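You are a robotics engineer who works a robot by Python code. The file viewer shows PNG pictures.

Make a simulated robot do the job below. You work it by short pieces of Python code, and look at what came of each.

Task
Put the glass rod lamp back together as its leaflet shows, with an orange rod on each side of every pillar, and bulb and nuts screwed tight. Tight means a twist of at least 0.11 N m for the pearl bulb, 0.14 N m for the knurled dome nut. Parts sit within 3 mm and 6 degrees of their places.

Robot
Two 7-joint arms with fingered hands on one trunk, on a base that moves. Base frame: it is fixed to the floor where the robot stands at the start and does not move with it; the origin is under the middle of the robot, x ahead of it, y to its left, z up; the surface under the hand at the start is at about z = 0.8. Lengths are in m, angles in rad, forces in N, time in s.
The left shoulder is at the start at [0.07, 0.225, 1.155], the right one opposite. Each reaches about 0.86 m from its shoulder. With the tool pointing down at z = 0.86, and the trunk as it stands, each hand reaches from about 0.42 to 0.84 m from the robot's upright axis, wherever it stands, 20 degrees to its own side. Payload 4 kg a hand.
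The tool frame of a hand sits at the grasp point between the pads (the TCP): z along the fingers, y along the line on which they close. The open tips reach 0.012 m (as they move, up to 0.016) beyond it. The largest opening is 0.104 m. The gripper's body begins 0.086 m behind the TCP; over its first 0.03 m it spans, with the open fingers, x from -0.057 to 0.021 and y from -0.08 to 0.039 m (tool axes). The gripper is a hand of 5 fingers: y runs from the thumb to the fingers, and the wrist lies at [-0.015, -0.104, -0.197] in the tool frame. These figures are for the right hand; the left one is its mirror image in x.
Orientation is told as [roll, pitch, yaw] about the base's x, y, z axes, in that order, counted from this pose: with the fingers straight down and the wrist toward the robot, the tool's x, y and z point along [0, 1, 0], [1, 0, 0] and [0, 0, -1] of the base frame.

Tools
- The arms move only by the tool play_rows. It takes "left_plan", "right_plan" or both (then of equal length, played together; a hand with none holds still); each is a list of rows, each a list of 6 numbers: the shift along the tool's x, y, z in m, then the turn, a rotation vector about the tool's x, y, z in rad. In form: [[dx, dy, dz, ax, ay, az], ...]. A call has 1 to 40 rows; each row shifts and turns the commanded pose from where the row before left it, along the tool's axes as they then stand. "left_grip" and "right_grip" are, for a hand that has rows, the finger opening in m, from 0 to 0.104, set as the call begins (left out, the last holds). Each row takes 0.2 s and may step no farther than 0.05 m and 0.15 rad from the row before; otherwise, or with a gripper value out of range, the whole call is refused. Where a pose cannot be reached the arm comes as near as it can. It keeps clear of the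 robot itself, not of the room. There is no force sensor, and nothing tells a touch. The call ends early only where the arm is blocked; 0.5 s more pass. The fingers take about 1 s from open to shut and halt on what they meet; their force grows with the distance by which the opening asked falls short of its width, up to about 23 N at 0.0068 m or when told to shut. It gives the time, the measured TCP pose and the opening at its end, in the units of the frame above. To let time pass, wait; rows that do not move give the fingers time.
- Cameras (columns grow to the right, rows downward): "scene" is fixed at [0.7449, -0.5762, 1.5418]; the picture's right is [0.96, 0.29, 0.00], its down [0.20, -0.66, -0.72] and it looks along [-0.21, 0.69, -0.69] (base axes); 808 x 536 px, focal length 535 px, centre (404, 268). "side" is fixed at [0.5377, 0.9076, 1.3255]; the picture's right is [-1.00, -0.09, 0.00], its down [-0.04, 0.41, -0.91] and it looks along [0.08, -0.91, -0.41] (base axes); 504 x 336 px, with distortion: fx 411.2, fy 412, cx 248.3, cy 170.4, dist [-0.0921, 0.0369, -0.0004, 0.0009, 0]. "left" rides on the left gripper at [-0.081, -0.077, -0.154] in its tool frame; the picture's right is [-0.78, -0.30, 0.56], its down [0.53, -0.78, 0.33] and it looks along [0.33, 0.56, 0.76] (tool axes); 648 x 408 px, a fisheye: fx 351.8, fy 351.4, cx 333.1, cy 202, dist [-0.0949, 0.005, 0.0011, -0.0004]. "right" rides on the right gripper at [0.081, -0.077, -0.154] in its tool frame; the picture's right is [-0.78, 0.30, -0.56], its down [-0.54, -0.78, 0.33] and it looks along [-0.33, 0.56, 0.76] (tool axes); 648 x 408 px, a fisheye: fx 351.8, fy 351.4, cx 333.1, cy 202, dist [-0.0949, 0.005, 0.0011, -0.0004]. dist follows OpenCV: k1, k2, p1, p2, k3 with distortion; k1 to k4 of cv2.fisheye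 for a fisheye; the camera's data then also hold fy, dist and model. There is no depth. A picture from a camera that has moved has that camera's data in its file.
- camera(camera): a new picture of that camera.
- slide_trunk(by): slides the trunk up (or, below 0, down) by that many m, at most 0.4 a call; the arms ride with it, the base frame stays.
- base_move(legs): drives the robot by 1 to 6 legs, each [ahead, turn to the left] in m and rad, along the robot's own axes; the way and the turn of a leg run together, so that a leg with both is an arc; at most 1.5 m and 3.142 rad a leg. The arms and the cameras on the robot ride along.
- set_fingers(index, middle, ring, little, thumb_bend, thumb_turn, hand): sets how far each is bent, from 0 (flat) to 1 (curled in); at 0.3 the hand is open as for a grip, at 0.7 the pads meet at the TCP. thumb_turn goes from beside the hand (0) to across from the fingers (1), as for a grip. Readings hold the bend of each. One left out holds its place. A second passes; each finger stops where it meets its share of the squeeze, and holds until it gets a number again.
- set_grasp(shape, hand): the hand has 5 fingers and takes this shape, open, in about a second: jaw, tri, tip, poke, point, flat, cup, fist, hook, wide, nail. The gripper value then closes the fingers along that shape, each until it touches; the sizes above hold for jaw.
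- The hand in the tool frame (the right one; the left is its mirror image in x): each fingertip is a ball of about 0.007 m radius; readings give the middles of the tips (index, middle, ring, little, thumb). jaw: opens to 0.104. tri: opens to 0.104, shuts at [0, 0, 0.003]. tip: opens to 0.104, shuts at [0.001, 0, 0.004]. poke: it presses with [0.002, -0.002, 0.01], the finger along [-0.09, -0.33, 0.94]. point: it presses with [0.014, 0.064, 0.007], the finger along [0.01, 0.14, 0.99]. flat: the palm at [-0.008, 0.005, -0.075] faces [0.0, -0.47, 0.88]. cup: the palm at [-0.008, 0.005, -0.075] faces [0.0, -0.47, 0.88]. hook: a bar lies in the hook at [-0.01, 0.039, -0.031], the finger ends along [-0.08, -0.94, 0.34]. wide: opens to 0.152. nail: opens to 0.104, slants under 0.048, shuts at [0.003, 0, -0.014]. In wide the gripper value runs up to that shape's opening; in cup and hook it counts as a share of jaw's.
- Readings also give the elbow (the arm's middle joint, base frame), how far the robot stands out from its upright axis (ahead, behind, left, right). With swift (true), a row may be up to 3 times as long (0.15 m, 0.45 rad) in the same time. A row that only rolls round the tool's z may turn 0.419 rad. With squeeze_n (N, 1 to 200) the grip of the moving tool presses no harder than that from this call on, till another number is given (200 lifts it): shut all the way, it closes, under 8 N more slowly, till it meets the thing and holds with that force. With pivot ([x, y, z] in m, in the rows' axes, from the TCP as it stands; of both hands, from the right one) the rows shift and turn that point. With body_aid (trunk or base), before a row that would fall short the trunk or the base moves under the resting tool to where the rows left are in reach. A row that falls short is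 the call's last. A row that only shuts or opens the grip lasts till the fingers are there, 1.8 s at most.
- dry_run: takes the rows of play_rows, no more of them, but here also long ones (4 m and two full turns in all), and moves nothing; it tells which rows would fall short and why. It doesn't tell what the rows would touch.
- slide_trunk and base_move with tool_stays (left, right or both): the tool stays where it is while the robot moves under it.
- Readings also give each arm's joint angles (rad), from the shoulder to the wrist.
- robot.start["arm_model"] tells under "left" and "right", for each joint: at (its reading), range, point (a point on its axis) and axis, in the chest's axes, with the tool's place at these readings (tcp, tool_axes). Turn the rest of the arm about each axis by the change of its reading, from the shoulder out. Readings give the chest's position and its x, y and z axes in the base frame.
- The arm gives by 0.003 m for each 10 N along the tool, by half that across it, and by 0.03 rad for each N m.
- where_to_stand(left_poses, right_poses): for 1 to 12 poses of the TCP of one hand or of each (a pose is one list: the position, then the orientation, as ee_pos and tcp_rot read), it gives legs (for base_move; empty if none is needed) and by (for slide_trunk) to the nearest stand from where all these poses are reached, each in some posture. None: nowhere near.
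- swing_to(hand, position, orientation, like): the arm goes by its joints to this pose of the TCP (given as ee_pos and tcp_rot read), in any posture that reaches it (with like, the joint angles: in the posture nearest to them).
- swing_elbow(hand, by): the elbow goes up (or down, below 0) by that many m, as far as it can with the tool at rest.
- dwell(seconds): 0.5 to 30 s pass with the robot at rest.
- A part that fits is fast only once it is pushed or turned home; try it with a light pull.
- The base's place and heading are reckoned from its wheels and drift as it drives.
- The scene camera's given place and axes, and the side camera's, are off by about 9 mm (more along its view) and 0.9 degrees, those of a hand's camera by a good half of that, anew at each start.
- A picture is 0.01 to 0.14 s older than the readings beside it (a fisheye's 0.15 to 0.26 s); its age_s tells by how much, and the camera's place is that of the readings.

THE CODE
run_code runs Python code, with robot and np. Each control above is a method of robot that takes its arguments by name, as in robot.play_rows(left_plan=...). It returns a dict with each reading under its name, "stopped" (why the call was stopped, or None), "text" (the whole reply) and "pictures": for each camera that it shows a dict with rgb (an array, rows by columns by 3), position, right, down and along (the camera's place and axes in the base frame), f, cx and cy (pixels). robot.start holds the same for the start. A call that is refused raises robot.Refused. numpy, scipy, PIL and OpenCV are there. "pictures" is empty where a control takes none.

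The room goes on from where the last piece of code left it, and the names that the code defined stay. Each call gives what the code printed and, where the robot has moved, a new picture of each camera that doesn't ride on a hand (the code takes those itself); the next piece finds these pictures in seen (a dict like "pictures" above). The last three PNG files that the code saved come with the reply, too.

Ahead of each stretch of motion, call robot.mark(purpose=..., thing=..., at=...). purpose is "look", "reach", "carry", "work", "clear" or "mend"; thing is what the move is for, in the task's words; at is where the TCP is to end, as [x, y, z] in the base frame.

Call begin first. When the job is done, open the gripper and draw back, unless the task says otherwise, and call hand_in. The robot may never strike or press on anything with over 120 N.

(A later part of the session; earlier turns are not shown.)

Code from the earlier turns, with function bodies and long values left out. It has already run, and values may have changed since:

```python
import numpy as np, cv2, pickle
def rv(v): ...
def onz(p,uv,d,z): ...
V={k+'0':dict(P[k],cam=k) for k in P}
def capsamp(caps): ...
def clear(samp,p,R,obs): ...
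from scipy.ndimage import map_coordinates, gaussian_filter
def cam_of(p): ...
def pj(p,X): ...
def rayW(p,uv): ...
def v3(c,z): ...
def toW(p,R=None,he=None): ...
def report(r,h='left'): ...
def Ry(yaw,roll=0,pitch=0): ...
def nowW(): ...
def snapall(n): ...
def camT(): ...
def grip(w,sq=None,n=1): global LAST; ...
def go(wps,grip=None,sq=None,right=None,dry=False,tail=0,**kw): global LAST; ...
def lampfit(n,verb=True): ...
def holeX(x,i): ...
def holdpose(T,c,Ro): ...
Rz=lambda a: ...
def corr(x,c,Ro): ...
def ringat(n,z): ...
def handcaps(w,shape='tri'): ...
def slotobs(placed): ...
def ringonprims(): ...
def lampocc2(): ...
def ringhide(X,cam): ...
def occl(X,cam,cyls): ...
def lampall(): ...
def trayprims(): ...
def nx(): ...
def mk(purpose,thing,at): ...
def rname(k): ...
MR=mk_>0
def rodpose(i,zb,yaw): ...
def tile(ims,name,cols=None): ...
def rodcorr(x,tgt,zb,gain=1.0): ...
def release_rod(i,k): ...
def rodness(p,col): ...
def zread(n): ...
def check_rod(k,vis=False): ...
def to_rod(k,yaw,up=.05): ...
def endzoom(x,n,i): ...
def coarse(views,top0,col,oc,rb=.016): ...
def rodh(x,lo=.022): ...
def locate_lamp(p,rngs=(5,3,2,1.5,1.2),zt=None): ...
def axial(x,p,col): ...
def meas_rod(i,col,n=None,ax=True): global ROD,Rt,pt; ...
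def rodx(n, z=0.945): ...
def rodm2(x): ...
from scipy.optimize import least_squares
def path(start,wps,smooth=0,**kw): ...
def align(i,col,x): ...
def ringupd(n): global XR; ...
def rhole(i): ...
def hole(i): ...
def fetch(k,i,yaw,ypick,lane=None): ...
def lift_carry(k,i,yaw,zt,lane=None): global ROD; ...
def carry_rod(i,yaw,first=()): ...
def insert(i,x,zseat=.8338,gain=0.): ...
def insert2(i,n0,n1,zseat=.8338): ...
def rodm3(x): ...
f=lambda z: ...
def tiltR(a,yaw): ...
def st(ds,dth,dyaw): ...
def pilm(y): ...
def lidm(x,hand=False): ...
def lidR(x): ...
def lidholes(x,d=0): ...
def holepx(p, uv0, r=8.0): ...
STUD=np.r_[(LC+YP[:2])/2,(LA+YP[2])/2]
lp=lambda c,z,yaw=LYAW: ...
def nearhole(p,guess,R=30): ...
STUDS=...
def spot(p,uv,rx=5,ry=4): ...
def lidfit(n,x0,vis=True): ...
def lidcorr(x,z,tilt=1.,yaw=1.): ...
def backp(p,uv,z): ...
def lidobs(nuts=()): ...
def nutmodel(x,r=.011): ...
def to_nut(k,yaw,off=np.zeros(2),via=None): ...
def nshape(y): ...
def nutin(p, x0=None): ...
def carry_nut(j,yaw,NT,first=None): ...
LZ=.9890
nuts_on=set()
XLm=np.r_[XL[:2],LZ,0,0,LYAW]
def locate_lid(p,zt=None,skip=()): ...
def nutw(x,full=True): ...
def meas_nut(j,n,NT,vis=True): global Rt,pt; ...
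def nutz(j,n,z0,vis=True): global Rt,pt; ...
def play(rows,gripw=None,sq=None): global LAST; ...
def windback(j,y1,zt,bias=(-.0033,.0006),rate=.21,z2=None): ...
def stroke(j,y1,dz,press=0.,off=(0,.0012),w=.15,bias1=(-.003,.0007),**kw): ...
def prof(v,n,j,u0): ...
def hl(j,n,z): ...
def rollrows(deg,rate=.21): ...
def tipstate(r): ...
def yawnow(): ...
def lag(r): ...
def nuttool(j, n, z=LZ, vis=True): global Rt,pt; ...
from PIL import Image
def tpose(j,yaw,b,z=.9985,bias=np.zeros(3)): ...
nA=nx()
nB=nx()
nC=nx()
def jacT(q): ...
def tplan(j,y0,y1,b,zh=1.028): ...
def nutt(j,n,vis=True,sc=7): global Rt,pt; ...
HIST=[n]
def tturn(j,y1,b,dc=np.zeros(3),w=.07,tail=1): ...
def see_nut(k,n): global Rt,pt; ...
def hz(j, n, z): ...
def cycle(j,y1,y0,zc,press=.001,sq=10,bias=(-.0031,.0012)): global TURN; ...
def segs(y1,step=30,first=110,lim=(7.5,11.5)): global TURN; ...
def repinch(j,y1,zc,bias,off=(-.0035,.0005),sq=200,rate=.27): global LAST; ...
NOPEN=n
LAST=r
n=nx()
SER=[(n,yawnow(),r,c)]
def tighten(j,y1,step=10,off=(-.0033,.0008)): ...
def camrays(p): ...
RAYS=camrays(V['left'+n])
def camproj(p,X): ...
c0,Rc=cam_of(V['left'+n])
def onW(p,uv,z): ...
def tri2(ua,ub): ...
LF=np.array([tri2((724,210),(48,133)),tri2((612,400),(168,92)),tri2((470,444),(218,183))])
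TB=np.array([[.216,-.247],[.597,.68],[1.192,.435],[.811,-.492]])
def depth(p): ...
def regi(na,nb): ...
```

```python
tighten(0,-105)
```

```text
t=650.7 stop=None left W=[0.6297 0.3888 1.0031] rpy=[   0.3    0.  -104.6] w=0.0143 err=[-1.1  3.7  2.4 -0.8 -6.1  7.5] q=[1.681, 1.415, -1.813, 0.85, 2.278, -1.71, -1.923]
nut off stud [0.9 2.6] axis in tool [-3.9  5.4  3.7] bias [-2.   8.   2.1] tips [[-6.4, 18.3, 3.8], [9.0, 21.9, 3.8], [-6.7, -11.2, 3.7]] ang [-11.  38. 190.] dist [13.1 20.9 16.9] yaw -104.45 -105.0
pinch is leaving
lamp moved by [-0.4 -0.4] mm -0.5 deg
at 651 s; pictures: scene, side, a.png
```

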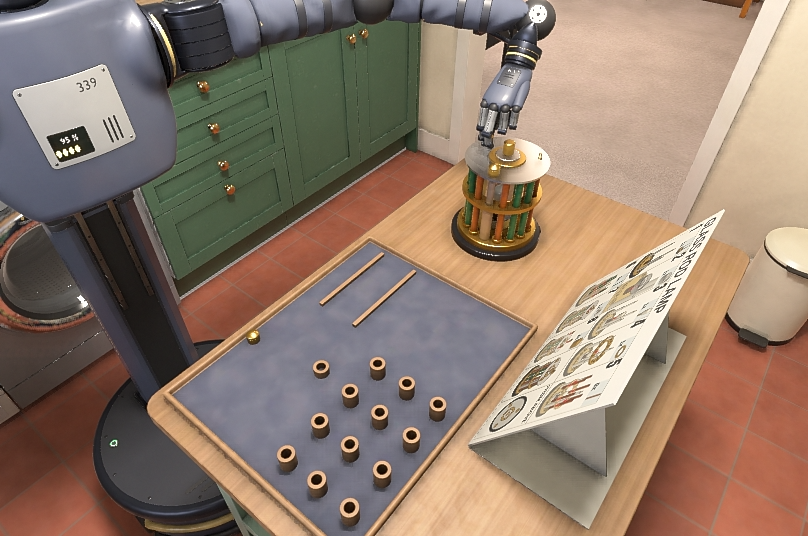

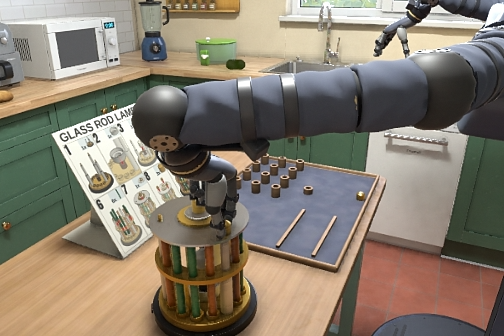

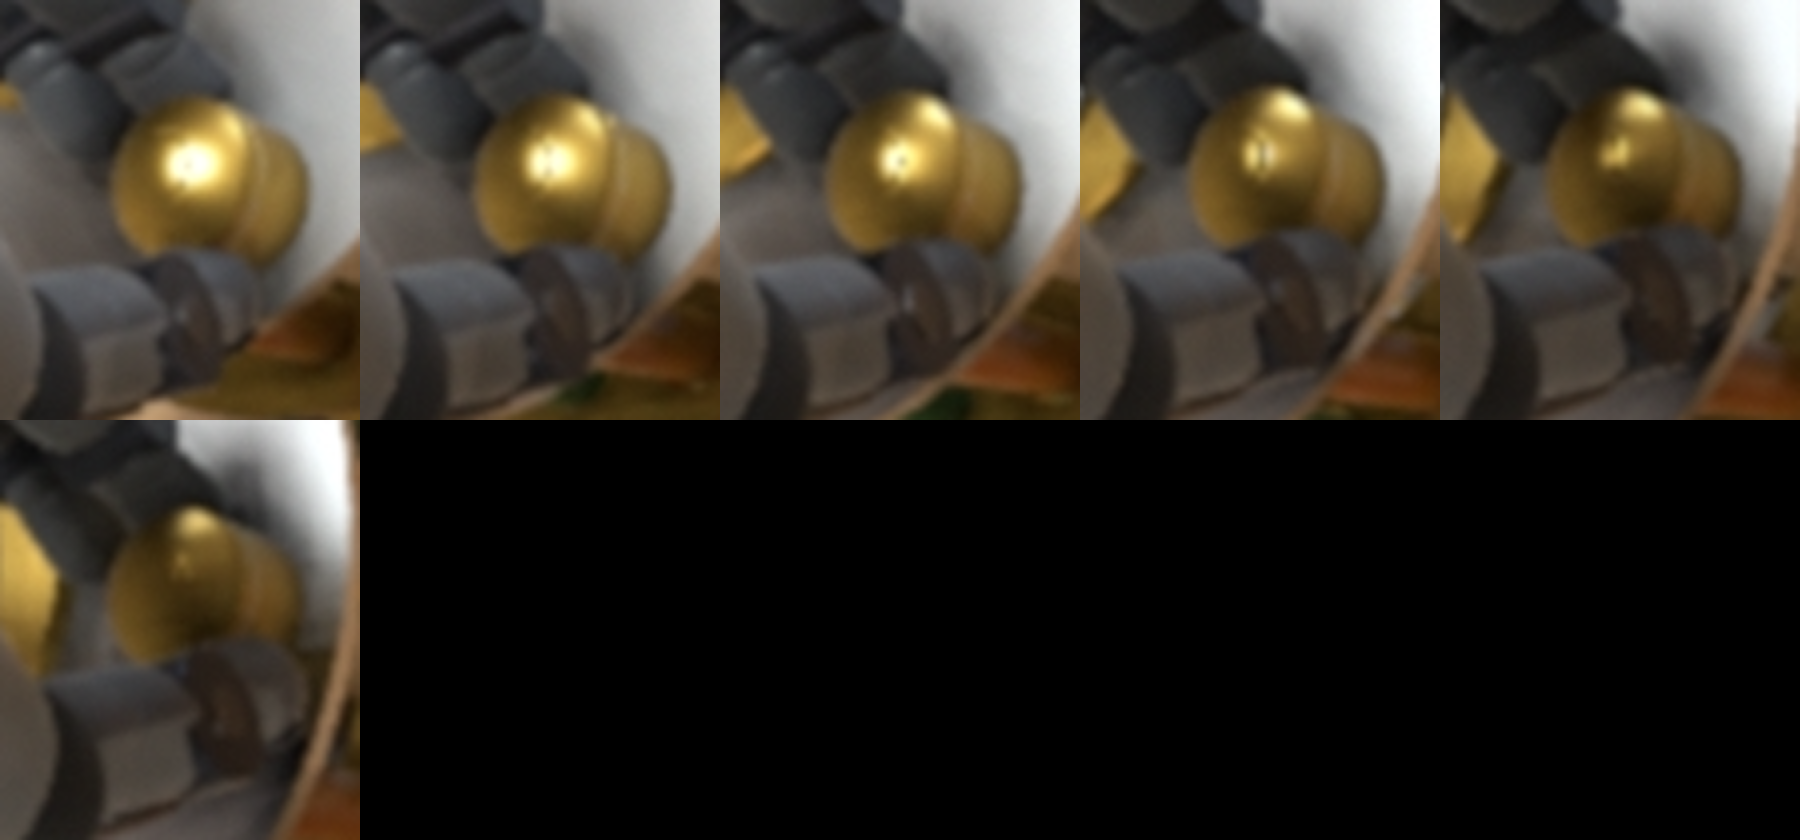

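```python
n0=nx(); snapall(n0); r0=LAST; regi(SER[-1][0],n0)
r=grip(.031,n=2); n=nx(); snapall(n); x=regi(n0,n); c=nuttool(0,n); lampfit(n); print(np.round(np.array(r['left_joint angles'])-r0['left_joint angles'],3)); print(np.round(jacT(r['left_joint angles']),3)); EV=[('rel0',n0,n,x,r['left_joint angles'])]
```

```text
187 188 hand moved (tool axes) mm [ 0.01 -0.01 -0.02] mrad [ 0.02 -0.01  0.  ] n 72065 [38783 26841  5263     0  1178] rms 0.0019
t=651.5 stop=None left W=[0.6276 0.3872 1.0015] rpy=[   0.2    0.  -105.1] w=0.025 err=[-3.2  2.2  0.9 -0.  -3.2 -1.5] q=[1.681, 1.417, -1.813, 0.86, 2.276, -1.712, -1.923]
  tips [[-0.0057, 0.0248, 0.0036], [0.009, 0.0278, 0.0039], [0.0252, -0.0067, -0.0545], [0.036, -0.008, -0.0623], [-0.0075, -0.0159, 0.0034]] [0.57, 0.54, 0.95, 0.96, 0.65, 0.97]
188 189 hand moved (tool axes) mm [0.16 6.55 6.03] mrad [-1.91  8.72 15.69] n 70884 [38865 26037  4743     0  1239] rms 0.0563
nut off stud [-2.   2.5] axis in tool [-4.3  2.2  2.4] bias [-5.4  4.6  0.8] tips [[-5.7, 24.8, 3.6], [9.0, 27.8, 3.9], [-7.5, -15.9, 3.4]] ang [ -4.  27. 190.] dist [22.6 28.8 18.4] yaw -104.92 -105.0
lamp moved by [-0.5 -0.4] mm -0.55 deg
[ 0.     0.002  0.     0.01  -0.002 -0.002  0.   ]
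[[ 0.217 -0.331  0.213  0.011  0.08   0.207 -0.035]
 [ 0.043 -0.372  0.082  0.291  0.185 -0.06   0.012]
 [-0.326  0.042 -0.261  0.019 -0.092  0.047 -0.009]
 [-0.195 -0.104 -0.342 -0.123 -0.929  0.345  0.   ]
 [ 0.981 -0.021  0.939 -0.062  0.357  0.75  -0.602]
 [-0.    -0.994  0.016  0.99  -0.093 -0.565 -0.799]]
at 651 s; pictures: scene, side, h.png
```

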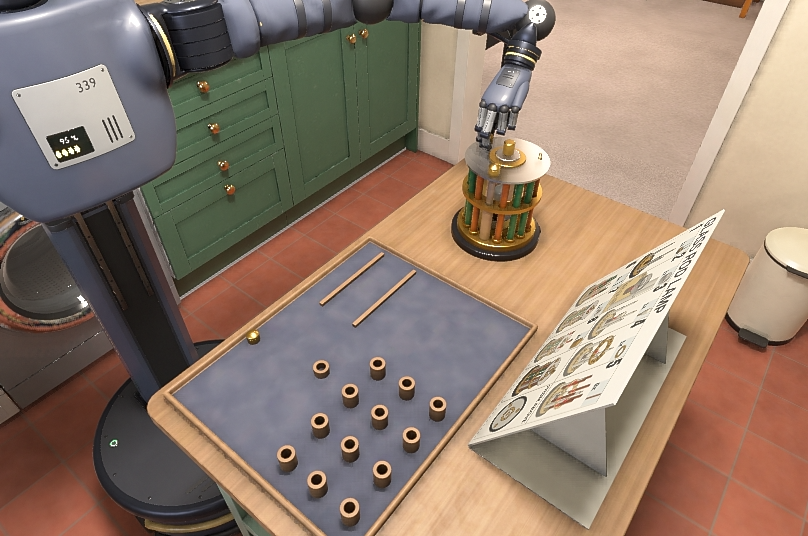

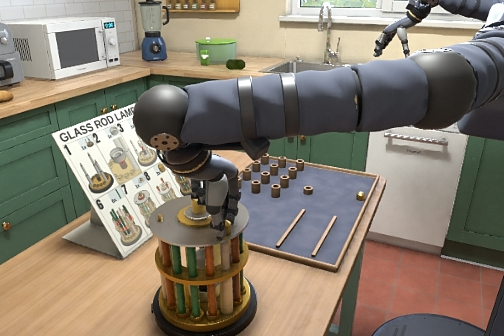

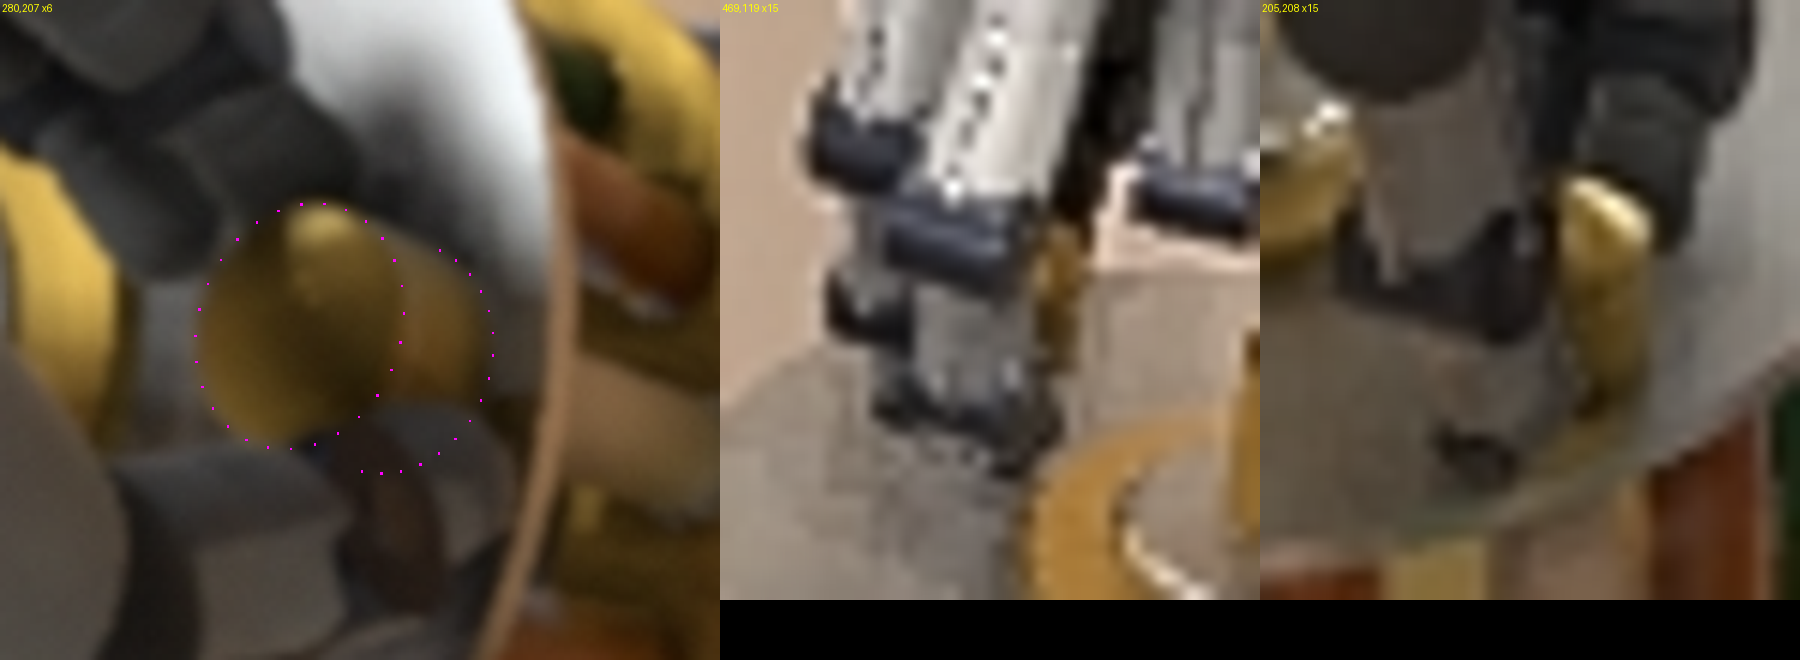

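```python
r=robot.dwell(seconds=.5); LAST=r; report(r); print(r['left_bend'],tipstate(r)); n1=n; n=nx(); snapall(n); c=nuttool(0,n)
def regi(na,nb,x0=None):
    pa,pb=V['left'+na],V['left'+nb]; dp,lab=depth(pa); ct,Rt_=camT(); x=np.zeros(6) if x0 is None else np.array(x0,float)
    for s1,sub in ((3.5,5),(2.,3),(1.,1)):
        def hp(p):
            g=np.log(p['rgb'].astype(np.float32).mean(2)+12); return cv2.GaussianBlur(g,(0,0),s1)-cv2.GaussianBlur(g,(0,0),4*s1)
        ga,gb=hp(pa),hp(pb); gy,gx=np.gradient(ga); gm=np.hypot(gx,gy)
        ok=(cv2.dilate(MR.astype(np.uint8),np.ones((21,21),np.uint8))==0)&(lab!=3)&(RAYS[...,2]>.6)&(gm>.008/s1); ok[:10]=ok[-10:]=False; ok[:,:10]=ok[:,-10:]=False
        X=(RAYS[ok]*dp[ok][:,None])[::sub]; ia=ga[ok][::sub]; XT=X@Rt_.T+ct
        def res(x):
            Y=((XT-x[:3]*1e-3)@rv(x[3:]*1e-3)-ct)@Rt_; uv=camproj(pb,Y)-.5
            return map_coordinates(gb,[uv[:,1],uv[:,0]],order=1,mode='nearest')-ia
        for fs in (.05,.012): s=least_squares(res,x,loss='cauchy',f_scale=fs,jac=lambda x:np.array([(res(x+d)-res(x-d))/.2 for d in .1*np.eye(6)]).T,max_nfev=25); x=s.x
    print(na,nb,'hand moved (tool axes) mm',np.round(x[:3],2),'mrad',np.round(x[3:],2),np.bincount(lab[ok],minlength=5),'res',round(float(np.median(np.abs(res(x)))),4)); return x
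x1=regi(n0,n1); x=regi(n0,n); regi(n1,n); print(np.round(np.array(r['left_joint angles'])-r0['left_joint angles'],3)); EV=[('rel0',n0,n,x,r['left_joint angles'])]
```

```text
t=652.0 stop=None left W=[0.6277 0.3871 1.0014] rpy=[   0.2    0.  -105.1] w=0.0313 err=[-3.1  2.1  0.8 -0.  -3.2 -1.5] q=[1.679, 1.417, -1.813, 0.859, 2.278, -1.712, -1.923]
[0.58, 0.58, 0.95, 0.96, 0.58, 1.0] [[-8.3, 23.0, 4.0], [8.9, 23.2, 4.8], [-0.6, -23.7, 3.0]]
nut off stud [-2.2  2.1] axis in tool [-4.3  1.5  2.2] bias [-5.7  3.6  0.6] tips [[-8.3, 23.0, 4.0], [8.9, 23.2, 4.8], [-0.6, -23.7, 3.0]] ang [-11.  31. 172.] dist [21.8 25.4 25.5] yaw -104.96 -105.0
188 189 hand moved (tool axes) mm [-0.68  2.33 -0.35] mrad [ 1.01 -0.01 55.29] [31941 22410  4875     0  1172] res 0.009
188 190 hand moved (tool axes) mm [-0.27  3.42  0.24] mrad [ 0.47 -0.76 58.75] [31941 22410  4875     0  1172] res 0.0091
189 190 hand moved (tool axes) mm [0.39 1.24 0.73] mrad [-0.49 -0.24  3.24] [32036 23713  5146     0   727] res 0.0068
[-0.002  0.002  0.     0.009  0.    -0.002  0.   ]
at 652 s; pictures: scene, side, h.png
```

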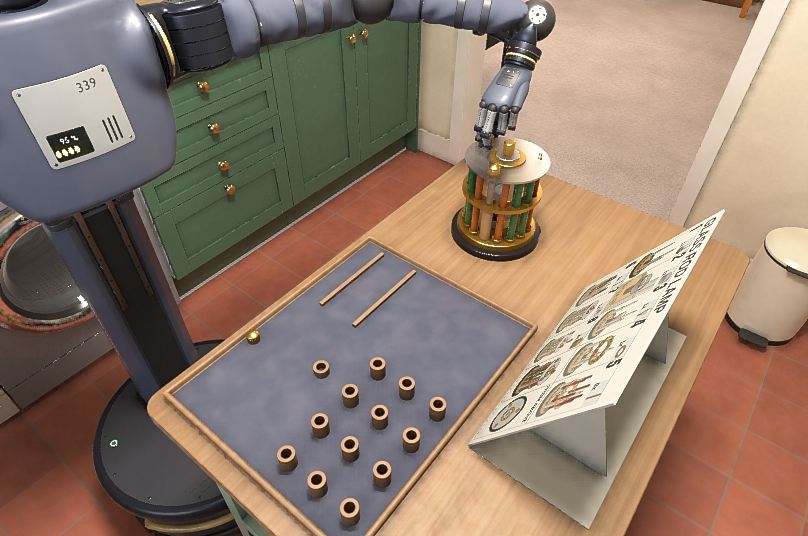

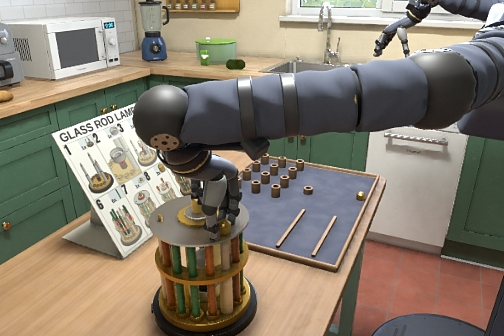

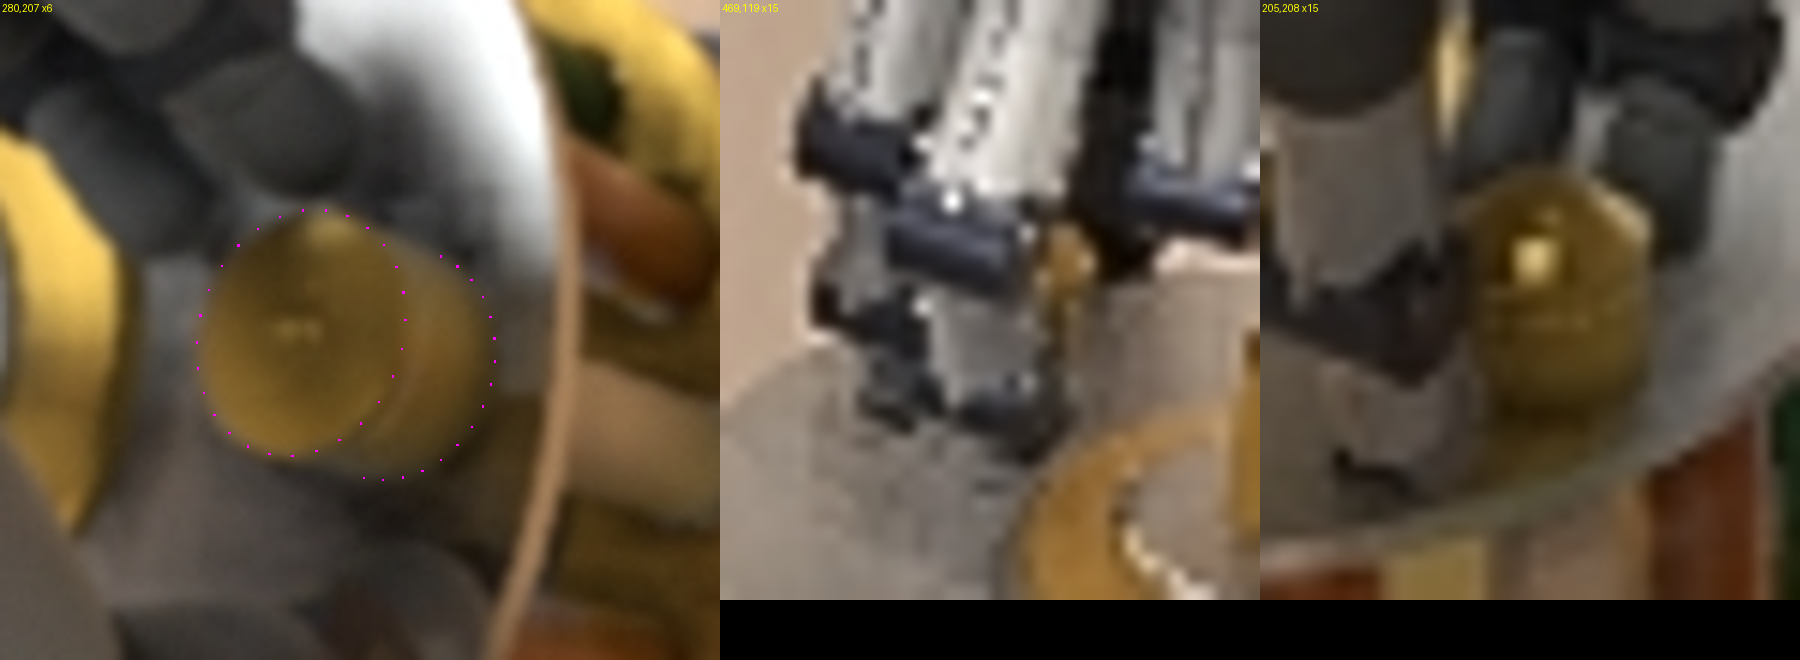

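```python
NO=n
r=robot.set_fingers(index=.76,thumb_bend=.76,hand='left'); LAST=r; report(r); print(r['left_bend'],tipstate(r))
r=play([[0.]*6]); n=nx(); snapall(n); c=nuttool(0,n,vis=False); x=regi(NO,n); EV.append(('close0',NO,n,x,r['left_joint angles']))
r=stroke(0,-125,0,off=(-.004,.0015),bias1=None,w=.11,tail=4); n0=nx(); snapall(n0); c=nuttool(0,n0); lampfit(n0); r0=r
```

```text
t=653.1 stop=None left W=[0.6291 0.3898 1.002 ] rpy=[   0.1    0.  -104.9] w=0.0152 err=[-1.7  4.7  1.4  0.3 -2.2  2.5] q=[1.681, 1.415, -1.813, 0.852, 2.276, -1.712, -1.925]
[0.61, 0.58, 0.95, 0.96, 0.69, 1.0] [[-6.9, 18.9, 5.1], [8.9, 23.2, 4.8], [1.0, -10.0, 2.8]]
t=653.4 stop=None left W=[0.6292 0.3897 1.002 ] rpy=[   0.3    0.1 -104.7] w=0.0152 err=[-1.6  4.6  1.4  0.4 -5.4  4.5] q=[1.681, 1.414, -1.813, 0.852, 2.276, -1.712, -1.925]
nut off stud [-1.9  2.6] axis in tool [-4.8  4.4  2.8] bias [-4.2  6.8  1.2] tips [[-8.7, 18.1, 3.3], [8.9, 23.2, 4.8], [1.0, -10.0, 2.8]] ang [-16.  36. 158.] dist [14.2 23.2 15.6] yaw -104.75 -105.0
190 191 hand moved (tool axes) mm [ 0.47 -3.04 -0.25] mrad [ 1.24  1.13 -5.01] [32020 23723  4601     0   683] res 0.0065
t=655.3 stop=None left W=[0.6292 0.3889 1.0019] rpy=[   0.2    0.  -124.5] w=0.0146 err=[-1.4  5.3  1.3 -1.7 -3.9  8.5] q=[1.642, 1.285, -1.81, 0.698, 2.204, -1.902, -2.25]
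nut off stud [-0.4 -0. ] axis in tool [-3.7  5.3  3.1] bias [-2.3  4.9  1.5] tips [[-8.7, 18.1, 3.3], [8.9, 23.2, 4.8], [-1.9, -9.8, 3.2]] ang [-21.  35. 173.] dist [13.7 21.9 15.2] yaw -124.39 -125.0
lamp moved by [-0.4 -0.4] mm -0.57 deg
at 655 s; pictures: scene, side, h.png
```

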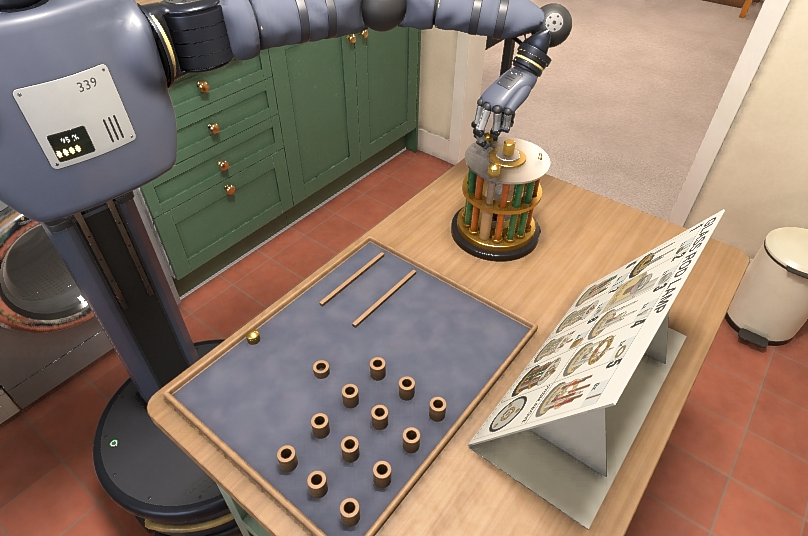

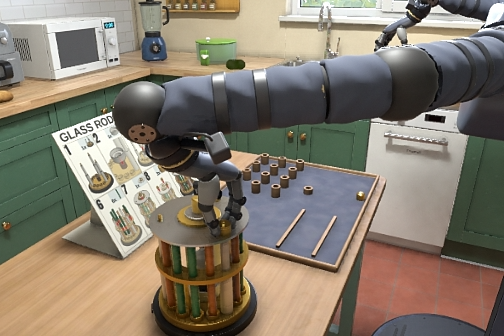

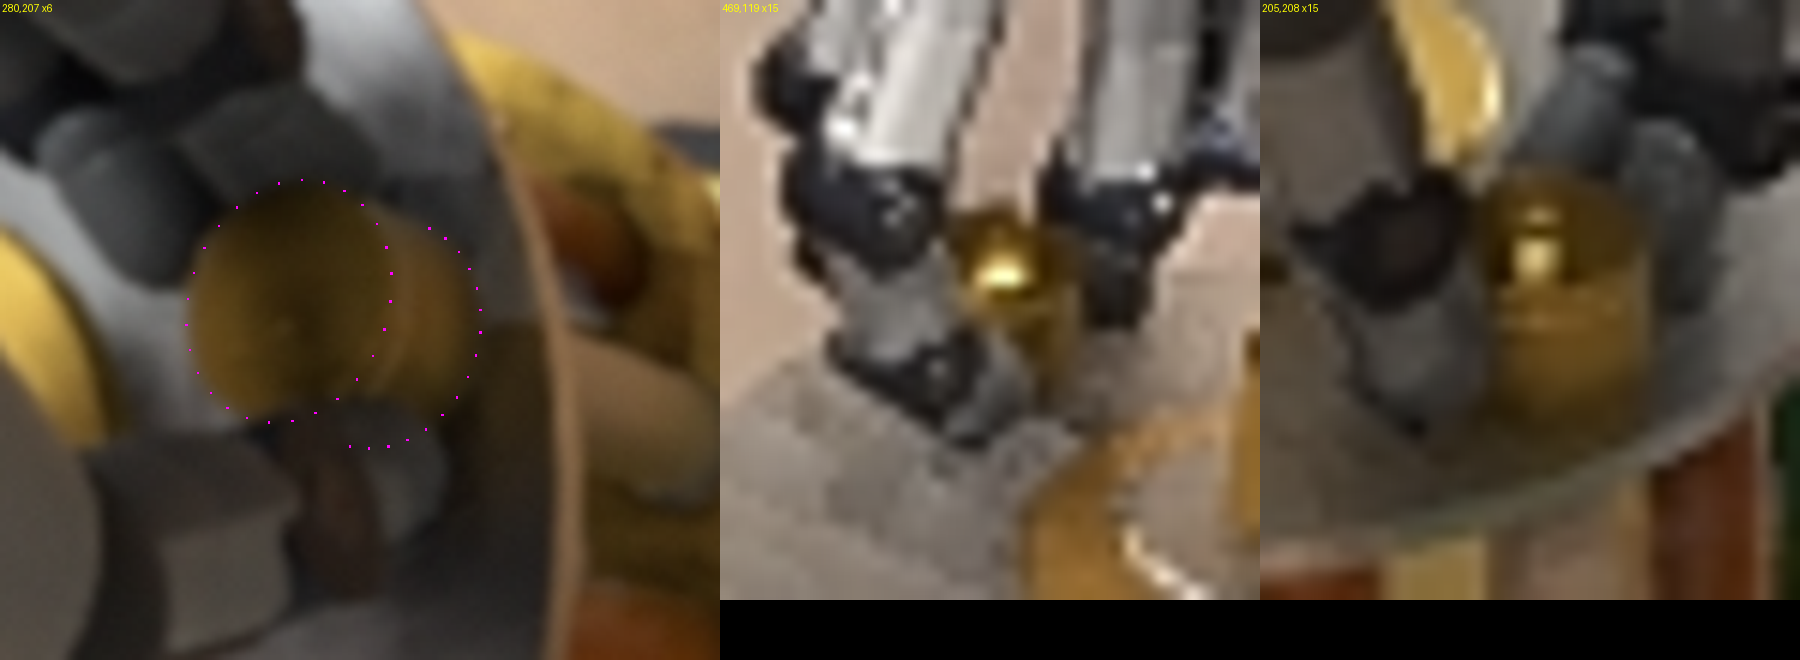

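```python
mk('clear','knurled dome nut',v3(STUDS[0],1.06))
r=play([[0.]*6]*6,.031); print(r['left_bend'],tipstate(r)); n=nx(); snapall(n); x=regi(n0,n); c=nuttool(0,n); print(np.round(np.array(r['left_joint angles'])-r0['left_joint angles'],3)); print(np.round(jacT(r['left_joint angles']),3)); EV.append(('rel0b',n0,n,x,r['left_joint angles'])); print(hz(0,n,.989))
```

```text
t=656.6 stop=None left W=[0.6282 0.3846 1.0025] rpy=[   0.2   -0.1 -124.7] w=0.0317 err=[-2.4  1.1  1.8 -3.3 -2.7  4.5] q=[1.642, 1.288, -1.81, 0.71, 2.208, -1.901, -2.246]
[0.58, 0.57, 0.95, 0.96, 0.58, 1.0] [[-9.1, 22.7, 4.0], [8.9, 23.2, 4.8], [-0.3, -24.2, 2.8]]
192 193 hand moved (tool axes) mm [ 0.53  3.56 -0.42] mrad [-2.52 -0.11  5.35] [37977 18502  1631     0   966] res 0.0062
nut off stud [-0.6 -0.1] axis in tool [-4.5  1.6  3.3] bias [-3.9  1.2  1.8] tips [[-9.1, 22.7, 4.0], [8.9, 23.2, 4.8], [-0.3, -24.2, 2.8]] ang [-12.  32. 171.] dist [21.6 25.4 26.1] yaw -124.6 -125.0
[0.    0.003 0.    0.012 0.004 0.001 0.004]
[[ 0.219 -0.438  0.228  0.106  0.142  0.172 -0.035]
 [-0.032 -0.249  0.035  0.236  0.147 -0.116  0.012]
 [-0.327  0.027 -0.203  0.028 -0.067  0.075 -0.009]
 [ 0.147 -0.068 -0.134 -0.168 -0.738  0.625  0.   ]
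 [ 0.989  0.012  0.991 -0.043  0.667  0.623 -0.602]
 [ 0.001 -0.998  0.021  0.985 -0.097 -0.47  -0.799]]
[0.27, -2.39]
at 657 s; pictures: scene, side, h.png
```

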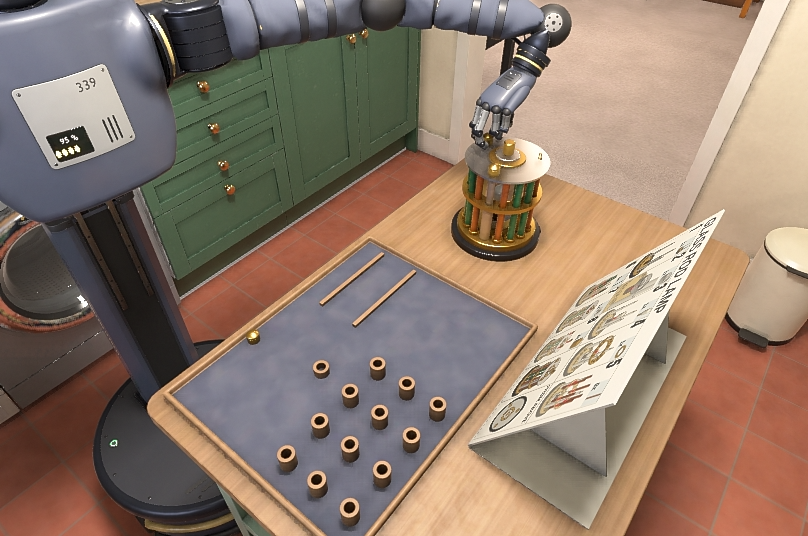

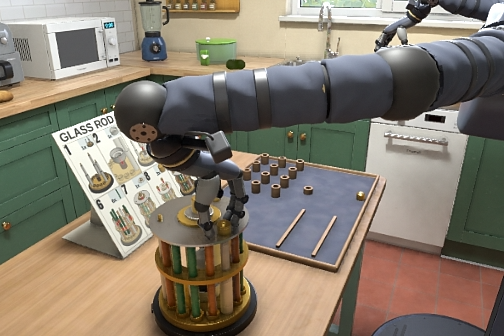

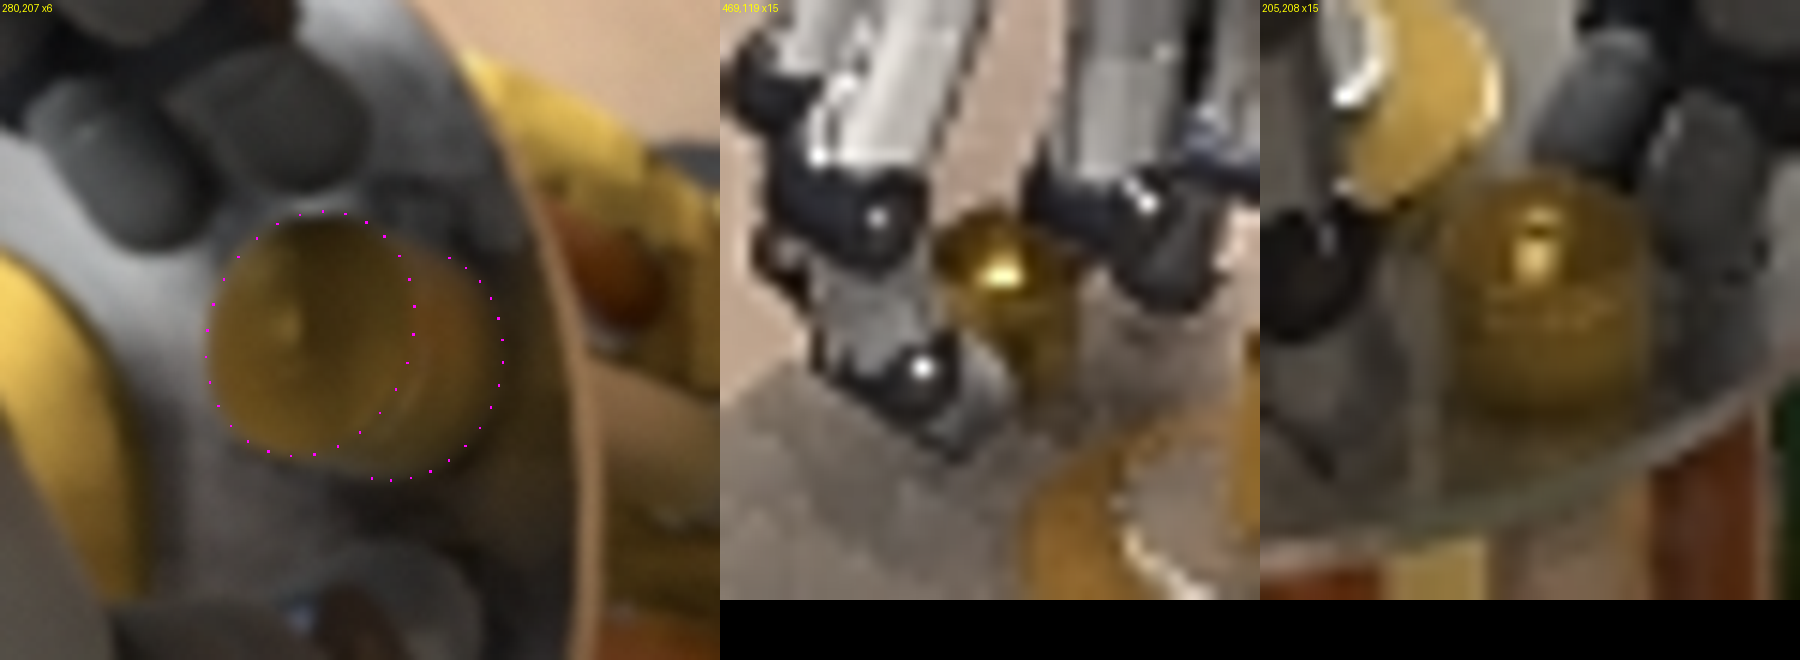

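```python
def twist(x,c):
    F=-np.array([x[0]/.15,x[1]/.15,x[2]/.3]); T=-x[3:]/.03; r_=np.r_[1000*c[:2],3.]; M=T-np.cross(r_,F); print('force on hand',np.round(F,1),'couple N mm',np.round(M)); return -M[2]/1000
print(twist(x,SER and np.array([-.0037,.0053])))
nuts_on.add(0)
pc,Rc_=nowW(); Rg=Ry(-60); B1=np.array([-.0032,.0015,.0025]); g=v3(STUDS[1],1.0032)-Rg@np.array([-.0038,.0008,0])-B1; mk('reach','knurled dome nut',g)
wps=[(pc+[0,0,.016],Rc_,.012),(v3(pc[:2]+[-.002,-.015],1.038),Ry(-118),.02),(v3((pc[:2]+g[:2])/2+[-.008,0],1.045),Ry(-90)),(v3(g,1.034),Ry(-63),.015),(g+[0,0,.018],Rg,.008)]
P=go(wps,v=.025,w=.14,tail=1,dry=True); obs=lidobs([0,1])+[('lid',*STUD[:2],.0825,.989),('stud',*STUDS[2][:2],.003,1.001)]
S_=capsamp(handcaps(.031,'tri')); print([clear(S_,toW(*q)[0]+B1,toW(*q)[1],obs)[0] for q in P])
go(wps,v=.025,w=.14,tail=2); n=nx(); snapall(n); c=nuttool(1,n)
```

```text
force on hand [ -3.5 -23.7   1.4] couple N mm [   5.    9. -285.]
0.28493888190223543
14 rows every row is in reach
[0.0032, 0.0084, 0.0172, 0.0233, 0.0255, 0.0264, 0.0235, 0.0188, 0.0182, 0.0181, 0.0153, 0.0096, 0.007, 0.007]
t=659.7 stop=None left W=[0.6577 0.2825 1.0209] rpy=[  0.3  -0.1 -59.8] w=0.0312 err=[-3.   1.4  2.2  1.4 -4.9  4.1] q=[1.642, 1.585, -1.682, 1.457, 2.039, -1.058, -0.846]
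nut off stud [-1.   0.3] axis in tool [-3.1  1.  22.2] bias [-5.1  1.6  2.5] tips [[-9.1, 22.7, 4.0], [8.9, 23.2, 4.8], [-0.3, -24.2, 2.8]] ang [-16.  28. 174.] dist [22.5 25.2 25.3] yaw -59.64 -60.0
at 660 s; pictures: scene, side, h.png
```

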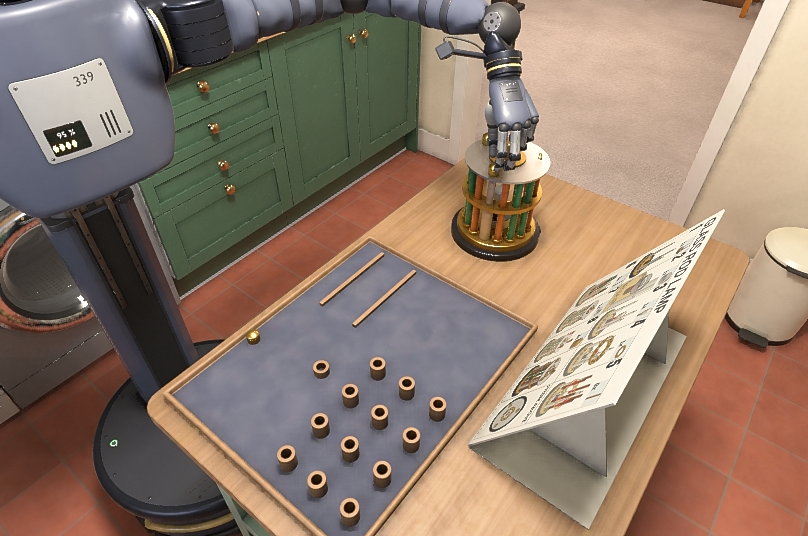

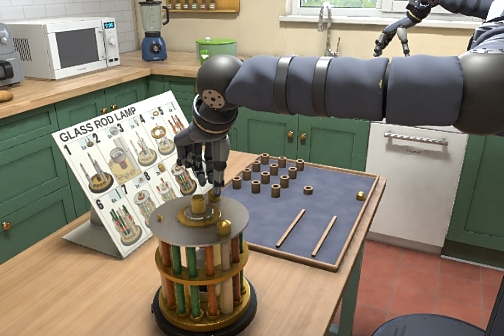

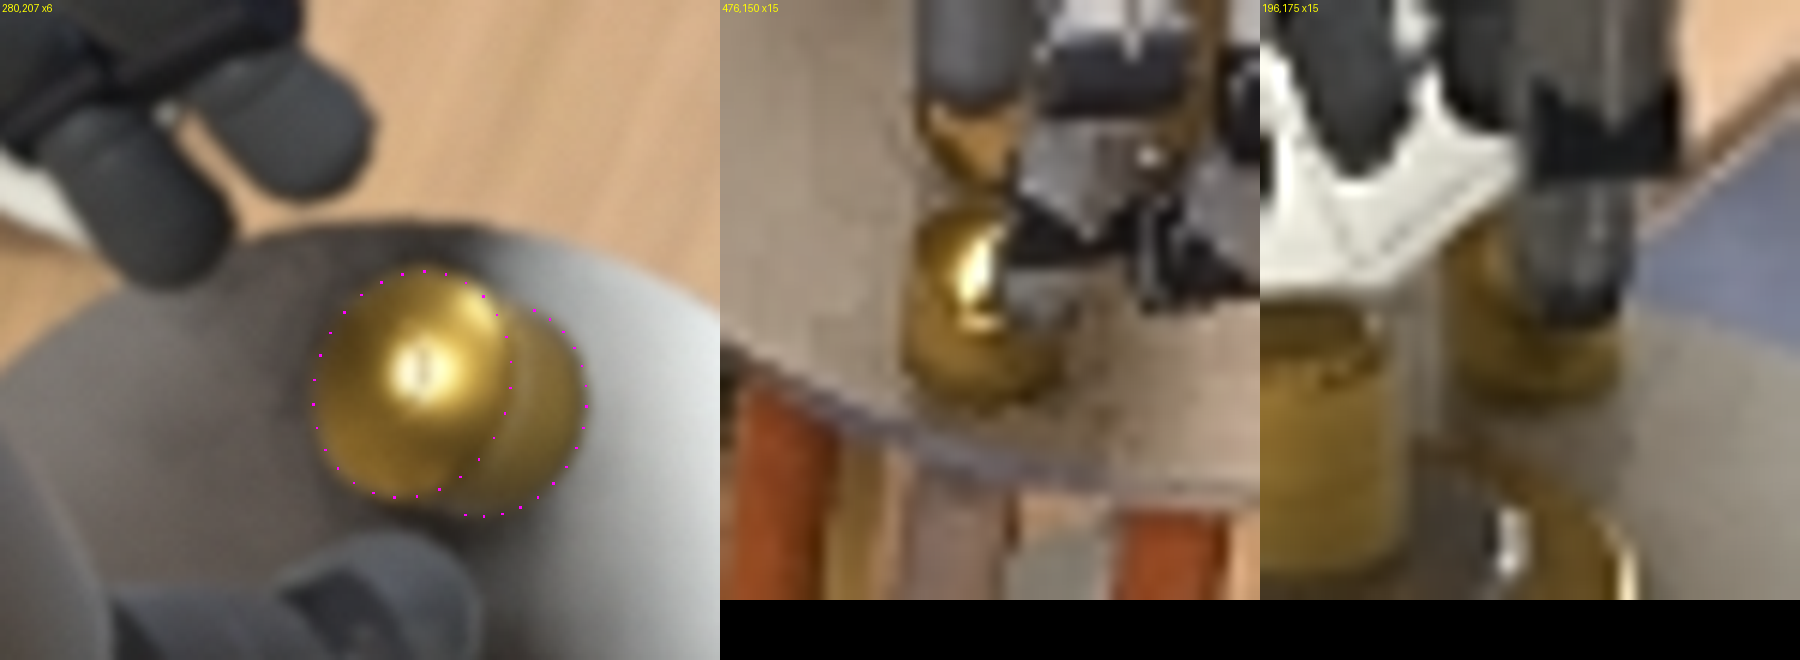

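```python
g=g+Rg@np.array([.0006,0,0])+[0,0,-.0005]
go([(g+[0,0,.005],Rg,.007),(g,Rg,.005)],v=.007,tail=2); NO=nx(); snapall(NO); c=nuttool(1,NO,vis=False); off=(round(c[0],4),round(c[1],4))
mk('work','knurled dome nut',v3(STUDS[1],1.003))
r=robot.set_fingers(index=.76,thumb_bend=.76,hand='left'); LAST=r; report(r); print(r['left_bend'],tipstate(r))
n=nx(); snapall(n); c=nuttool(1,n,vis=False); x=regi(NO,n); print(twist(x,c))
r=stroke(1,-82,0,off=off,bias1=None,w=.11,tail=4); n0=nx(); snapall(n0); c0_=nuttool(1,n0); lampfit(n0); r0=r
```

```text
t=661.0 stop=None left W=[0.6595 0.2846 1.0029] rpy=[  0.3  -0.2 -59.9] w=0.0312 err=[-1.8  3.2  2.7  0.2 -6.7  2.1] q=[1.607, 1.578, -1.705, 1.445, 2.066, -1.011, -0.883]
nut off stud [1.8 0.2] axis in tool [-4.7  1.2  2.7] bias [-1.3  2.3  1.5] tips [[-9.1, 22.7, 4.0], [8.9, 23.2, 4.8], [-0.3, -24.2, 2.8]] ang [-12.  32. 170.] dist [21.9 25.9 25.8] yaw -59.8 -60.0
t=662.3 stop=None left W=[0.6571 0.2859 1.0026] rpy=[  0.2  -0.  -59.7] w=0.0146 err=[-4.2  4.5  2.4  1.8 -3.5  6.1] q=[1.606, 1.581, -1.705, 1.447, 2.065, -1.011, -0.881]
[0.61, 0.58, 0.95, 0.96, 0.69, 1.0] [[-6.5, 19.3, 3.6], [8.9, 23.2, 4.8], [0.4, -10.6, 3.2]]
nut off stud [-0.8 -0.3] axis in tool [-4.2  4.8  3.7] bias [-6.2  4.6  2.5] tips [[-6.5, 19.3, 3.6], [8.9, 23.2, 4.8], [0.4, -10.6, 3.2]] ang [ -9.  36. 163.] dist [14.7 22.6 16.1] yaw -59.5 -60.0
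195 196 hand moved (tool axes) mm [ 0.01 -3.19  0.14] mrad [ 1.24 -0.1  -4.27] [ 8680 20176 26136     0  3731] res 0.0043
force on hand [-0.  21.3 -0.5] couple N mm [ 25.   5. 232.]
-0.2321203307748929
t=664.1 stop=None left W=[0.6631 0.2863 1.0018] rpy=[  0.1  -0.1 -81.3] w=0.013 err=[ 0.8  6.5  1.6 -1.9 -2.3 12.1] q=[1.58, 1.454, -1.686, 1.222, 2.234, -1.264, -1.328]
nut off stud [-0.7  0.5] axis in tool [-6.8  4.7  2.9] bias [-2.4  6.3  1.7] tips [[-6.5, 19.3, 3.6], [8.9, 23.2, 4.8], [0.2, -9.3, 2.7]] ang [  1.  40. 153.] dist [14.6 24.3 15.6] yaw -81.22 -82.0
lamp moved by [-0.5 -0.5] mm -0.49 deg
at 664 s; pictures: scene, side, h.png
```

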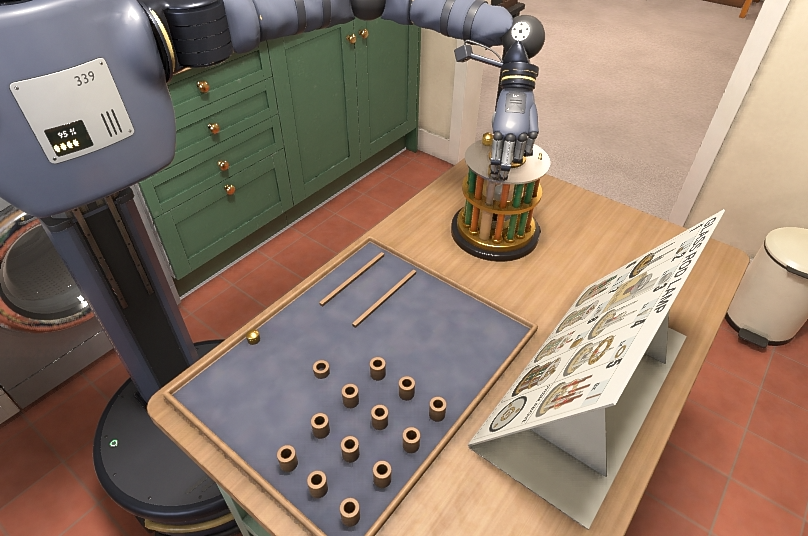

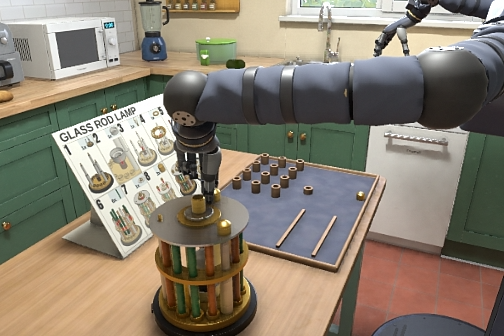

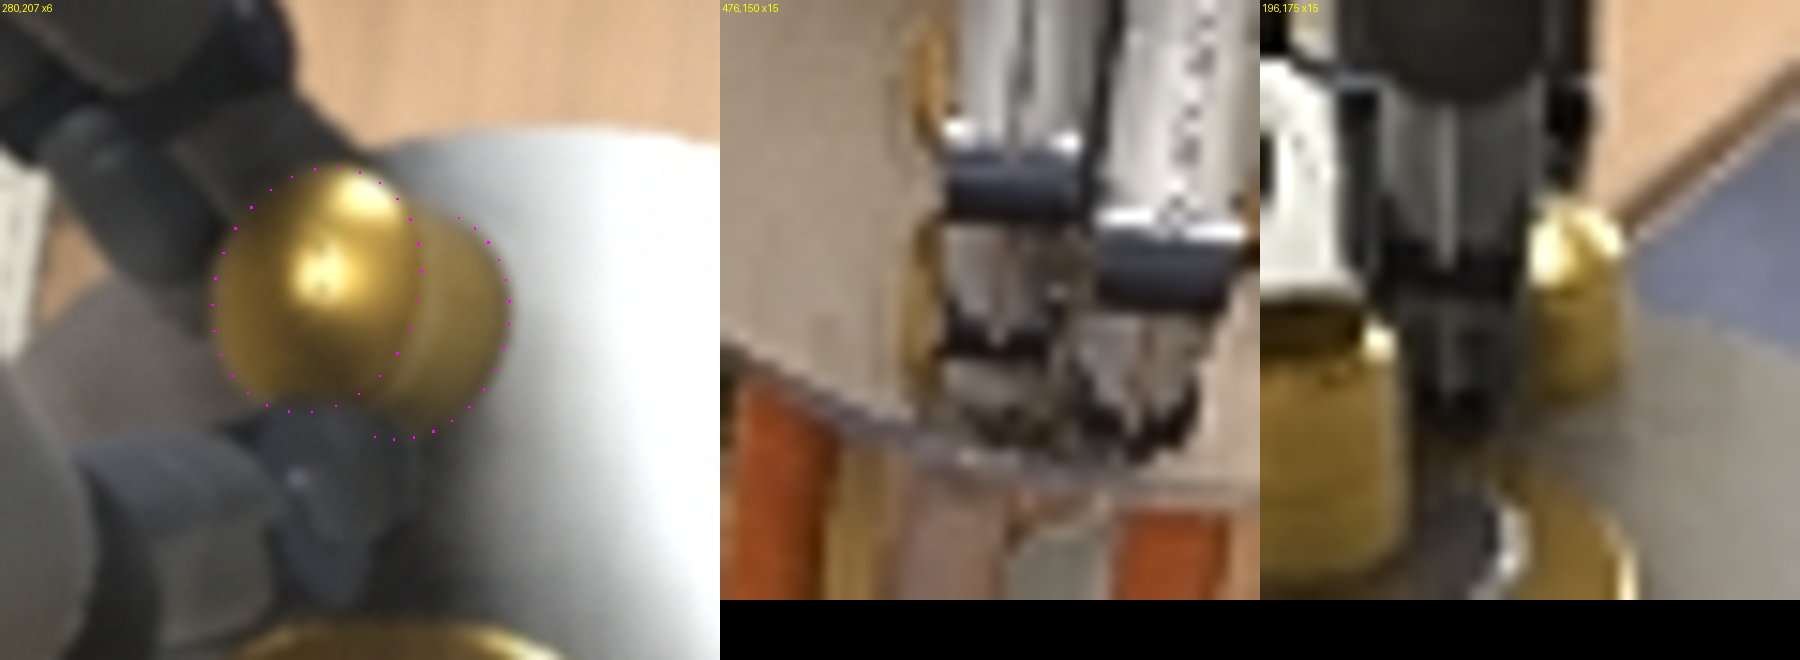

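```python
mk('clear','knurled dome nut',v3(STUDS[1],1.06))
r=play([[0.]*6]*6,.031); print(r['left_bend'],tipstate(r)); n=nx(); snapall(n); x=regi(n0,n); print(twist(x,c0_)); c=nuttool(1,n); print(np.round(np.array(r['left_joint angles'])-r0['left_joint angles'],3)); print(np.round(jacT(r['left_joint angles']),3)); EV.append(('rel1',n0,n,x,r['left_joint angles']))
```

```text
t=666.1 stop=None left W=[0.6598 0.2805 1.0044] rpy=[ -0.1  -0.1 -81.7] w=0.0317 err=[-2.5  0.7  4.2 -1.3  0.8  5.1] q=[1.578, 1.452, -1.684, 1.225, 2.238, -1.267, -1.328]
[0.58, 0.58, 0.95, 0.96, 0.58, 1.0] [[-8.5, 21.4, 3.0], [8.9, 23.2, 4.8], [-1.0, -21.5, 2.1]]
197 198 hand moved (tool axes) mm [-2.98  3.71 -1.44] mrad [-0.64 -3.27  7.31] [13368 24170 17959     0  5166] res 0.0059
force on hand [ 19.9 -24.8   4.8] couple N mm [ -75.   17. -319.]
0.31900153848907564
nut off stud [-0.6 -0. ] axis in tool [-3.5  1.1  4.9] bias [-5.   1.7  3.7] tips [[-8.5, 21.4, 3.0], [8.9, 23.2, 4.8], [-1.0, -21.5, 2.1]] ang [-14.  29. 174.] dist [20.9 25.3 22.7] yaw -81.55 -82.0
[-0.002 -0.002  0.002  0.003  0.004 -0.003  0.   ]
[[ 0.189 -0.036  0.172 -0.214 -0.061  0.214 -0.035]
 [ 0.131 -0.511  0.153  0.296  0.184  0.056  0.012]
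 [-0.402  0.001 -0.361  0.005 -0.102 -0.013 -0.009]
 [-0.567 -0.005 -0.661 -0.079 -0.926 -0.24   0.   ]
 [ 0.824 -0.001  0.751 -0.074 -0.363  0.775 -0.602]
 [ 0.002 -1.     0.003  0.994 -0.101 -0.584 -0.799]]
at 666 s; pictures: scene, side, h.png
```

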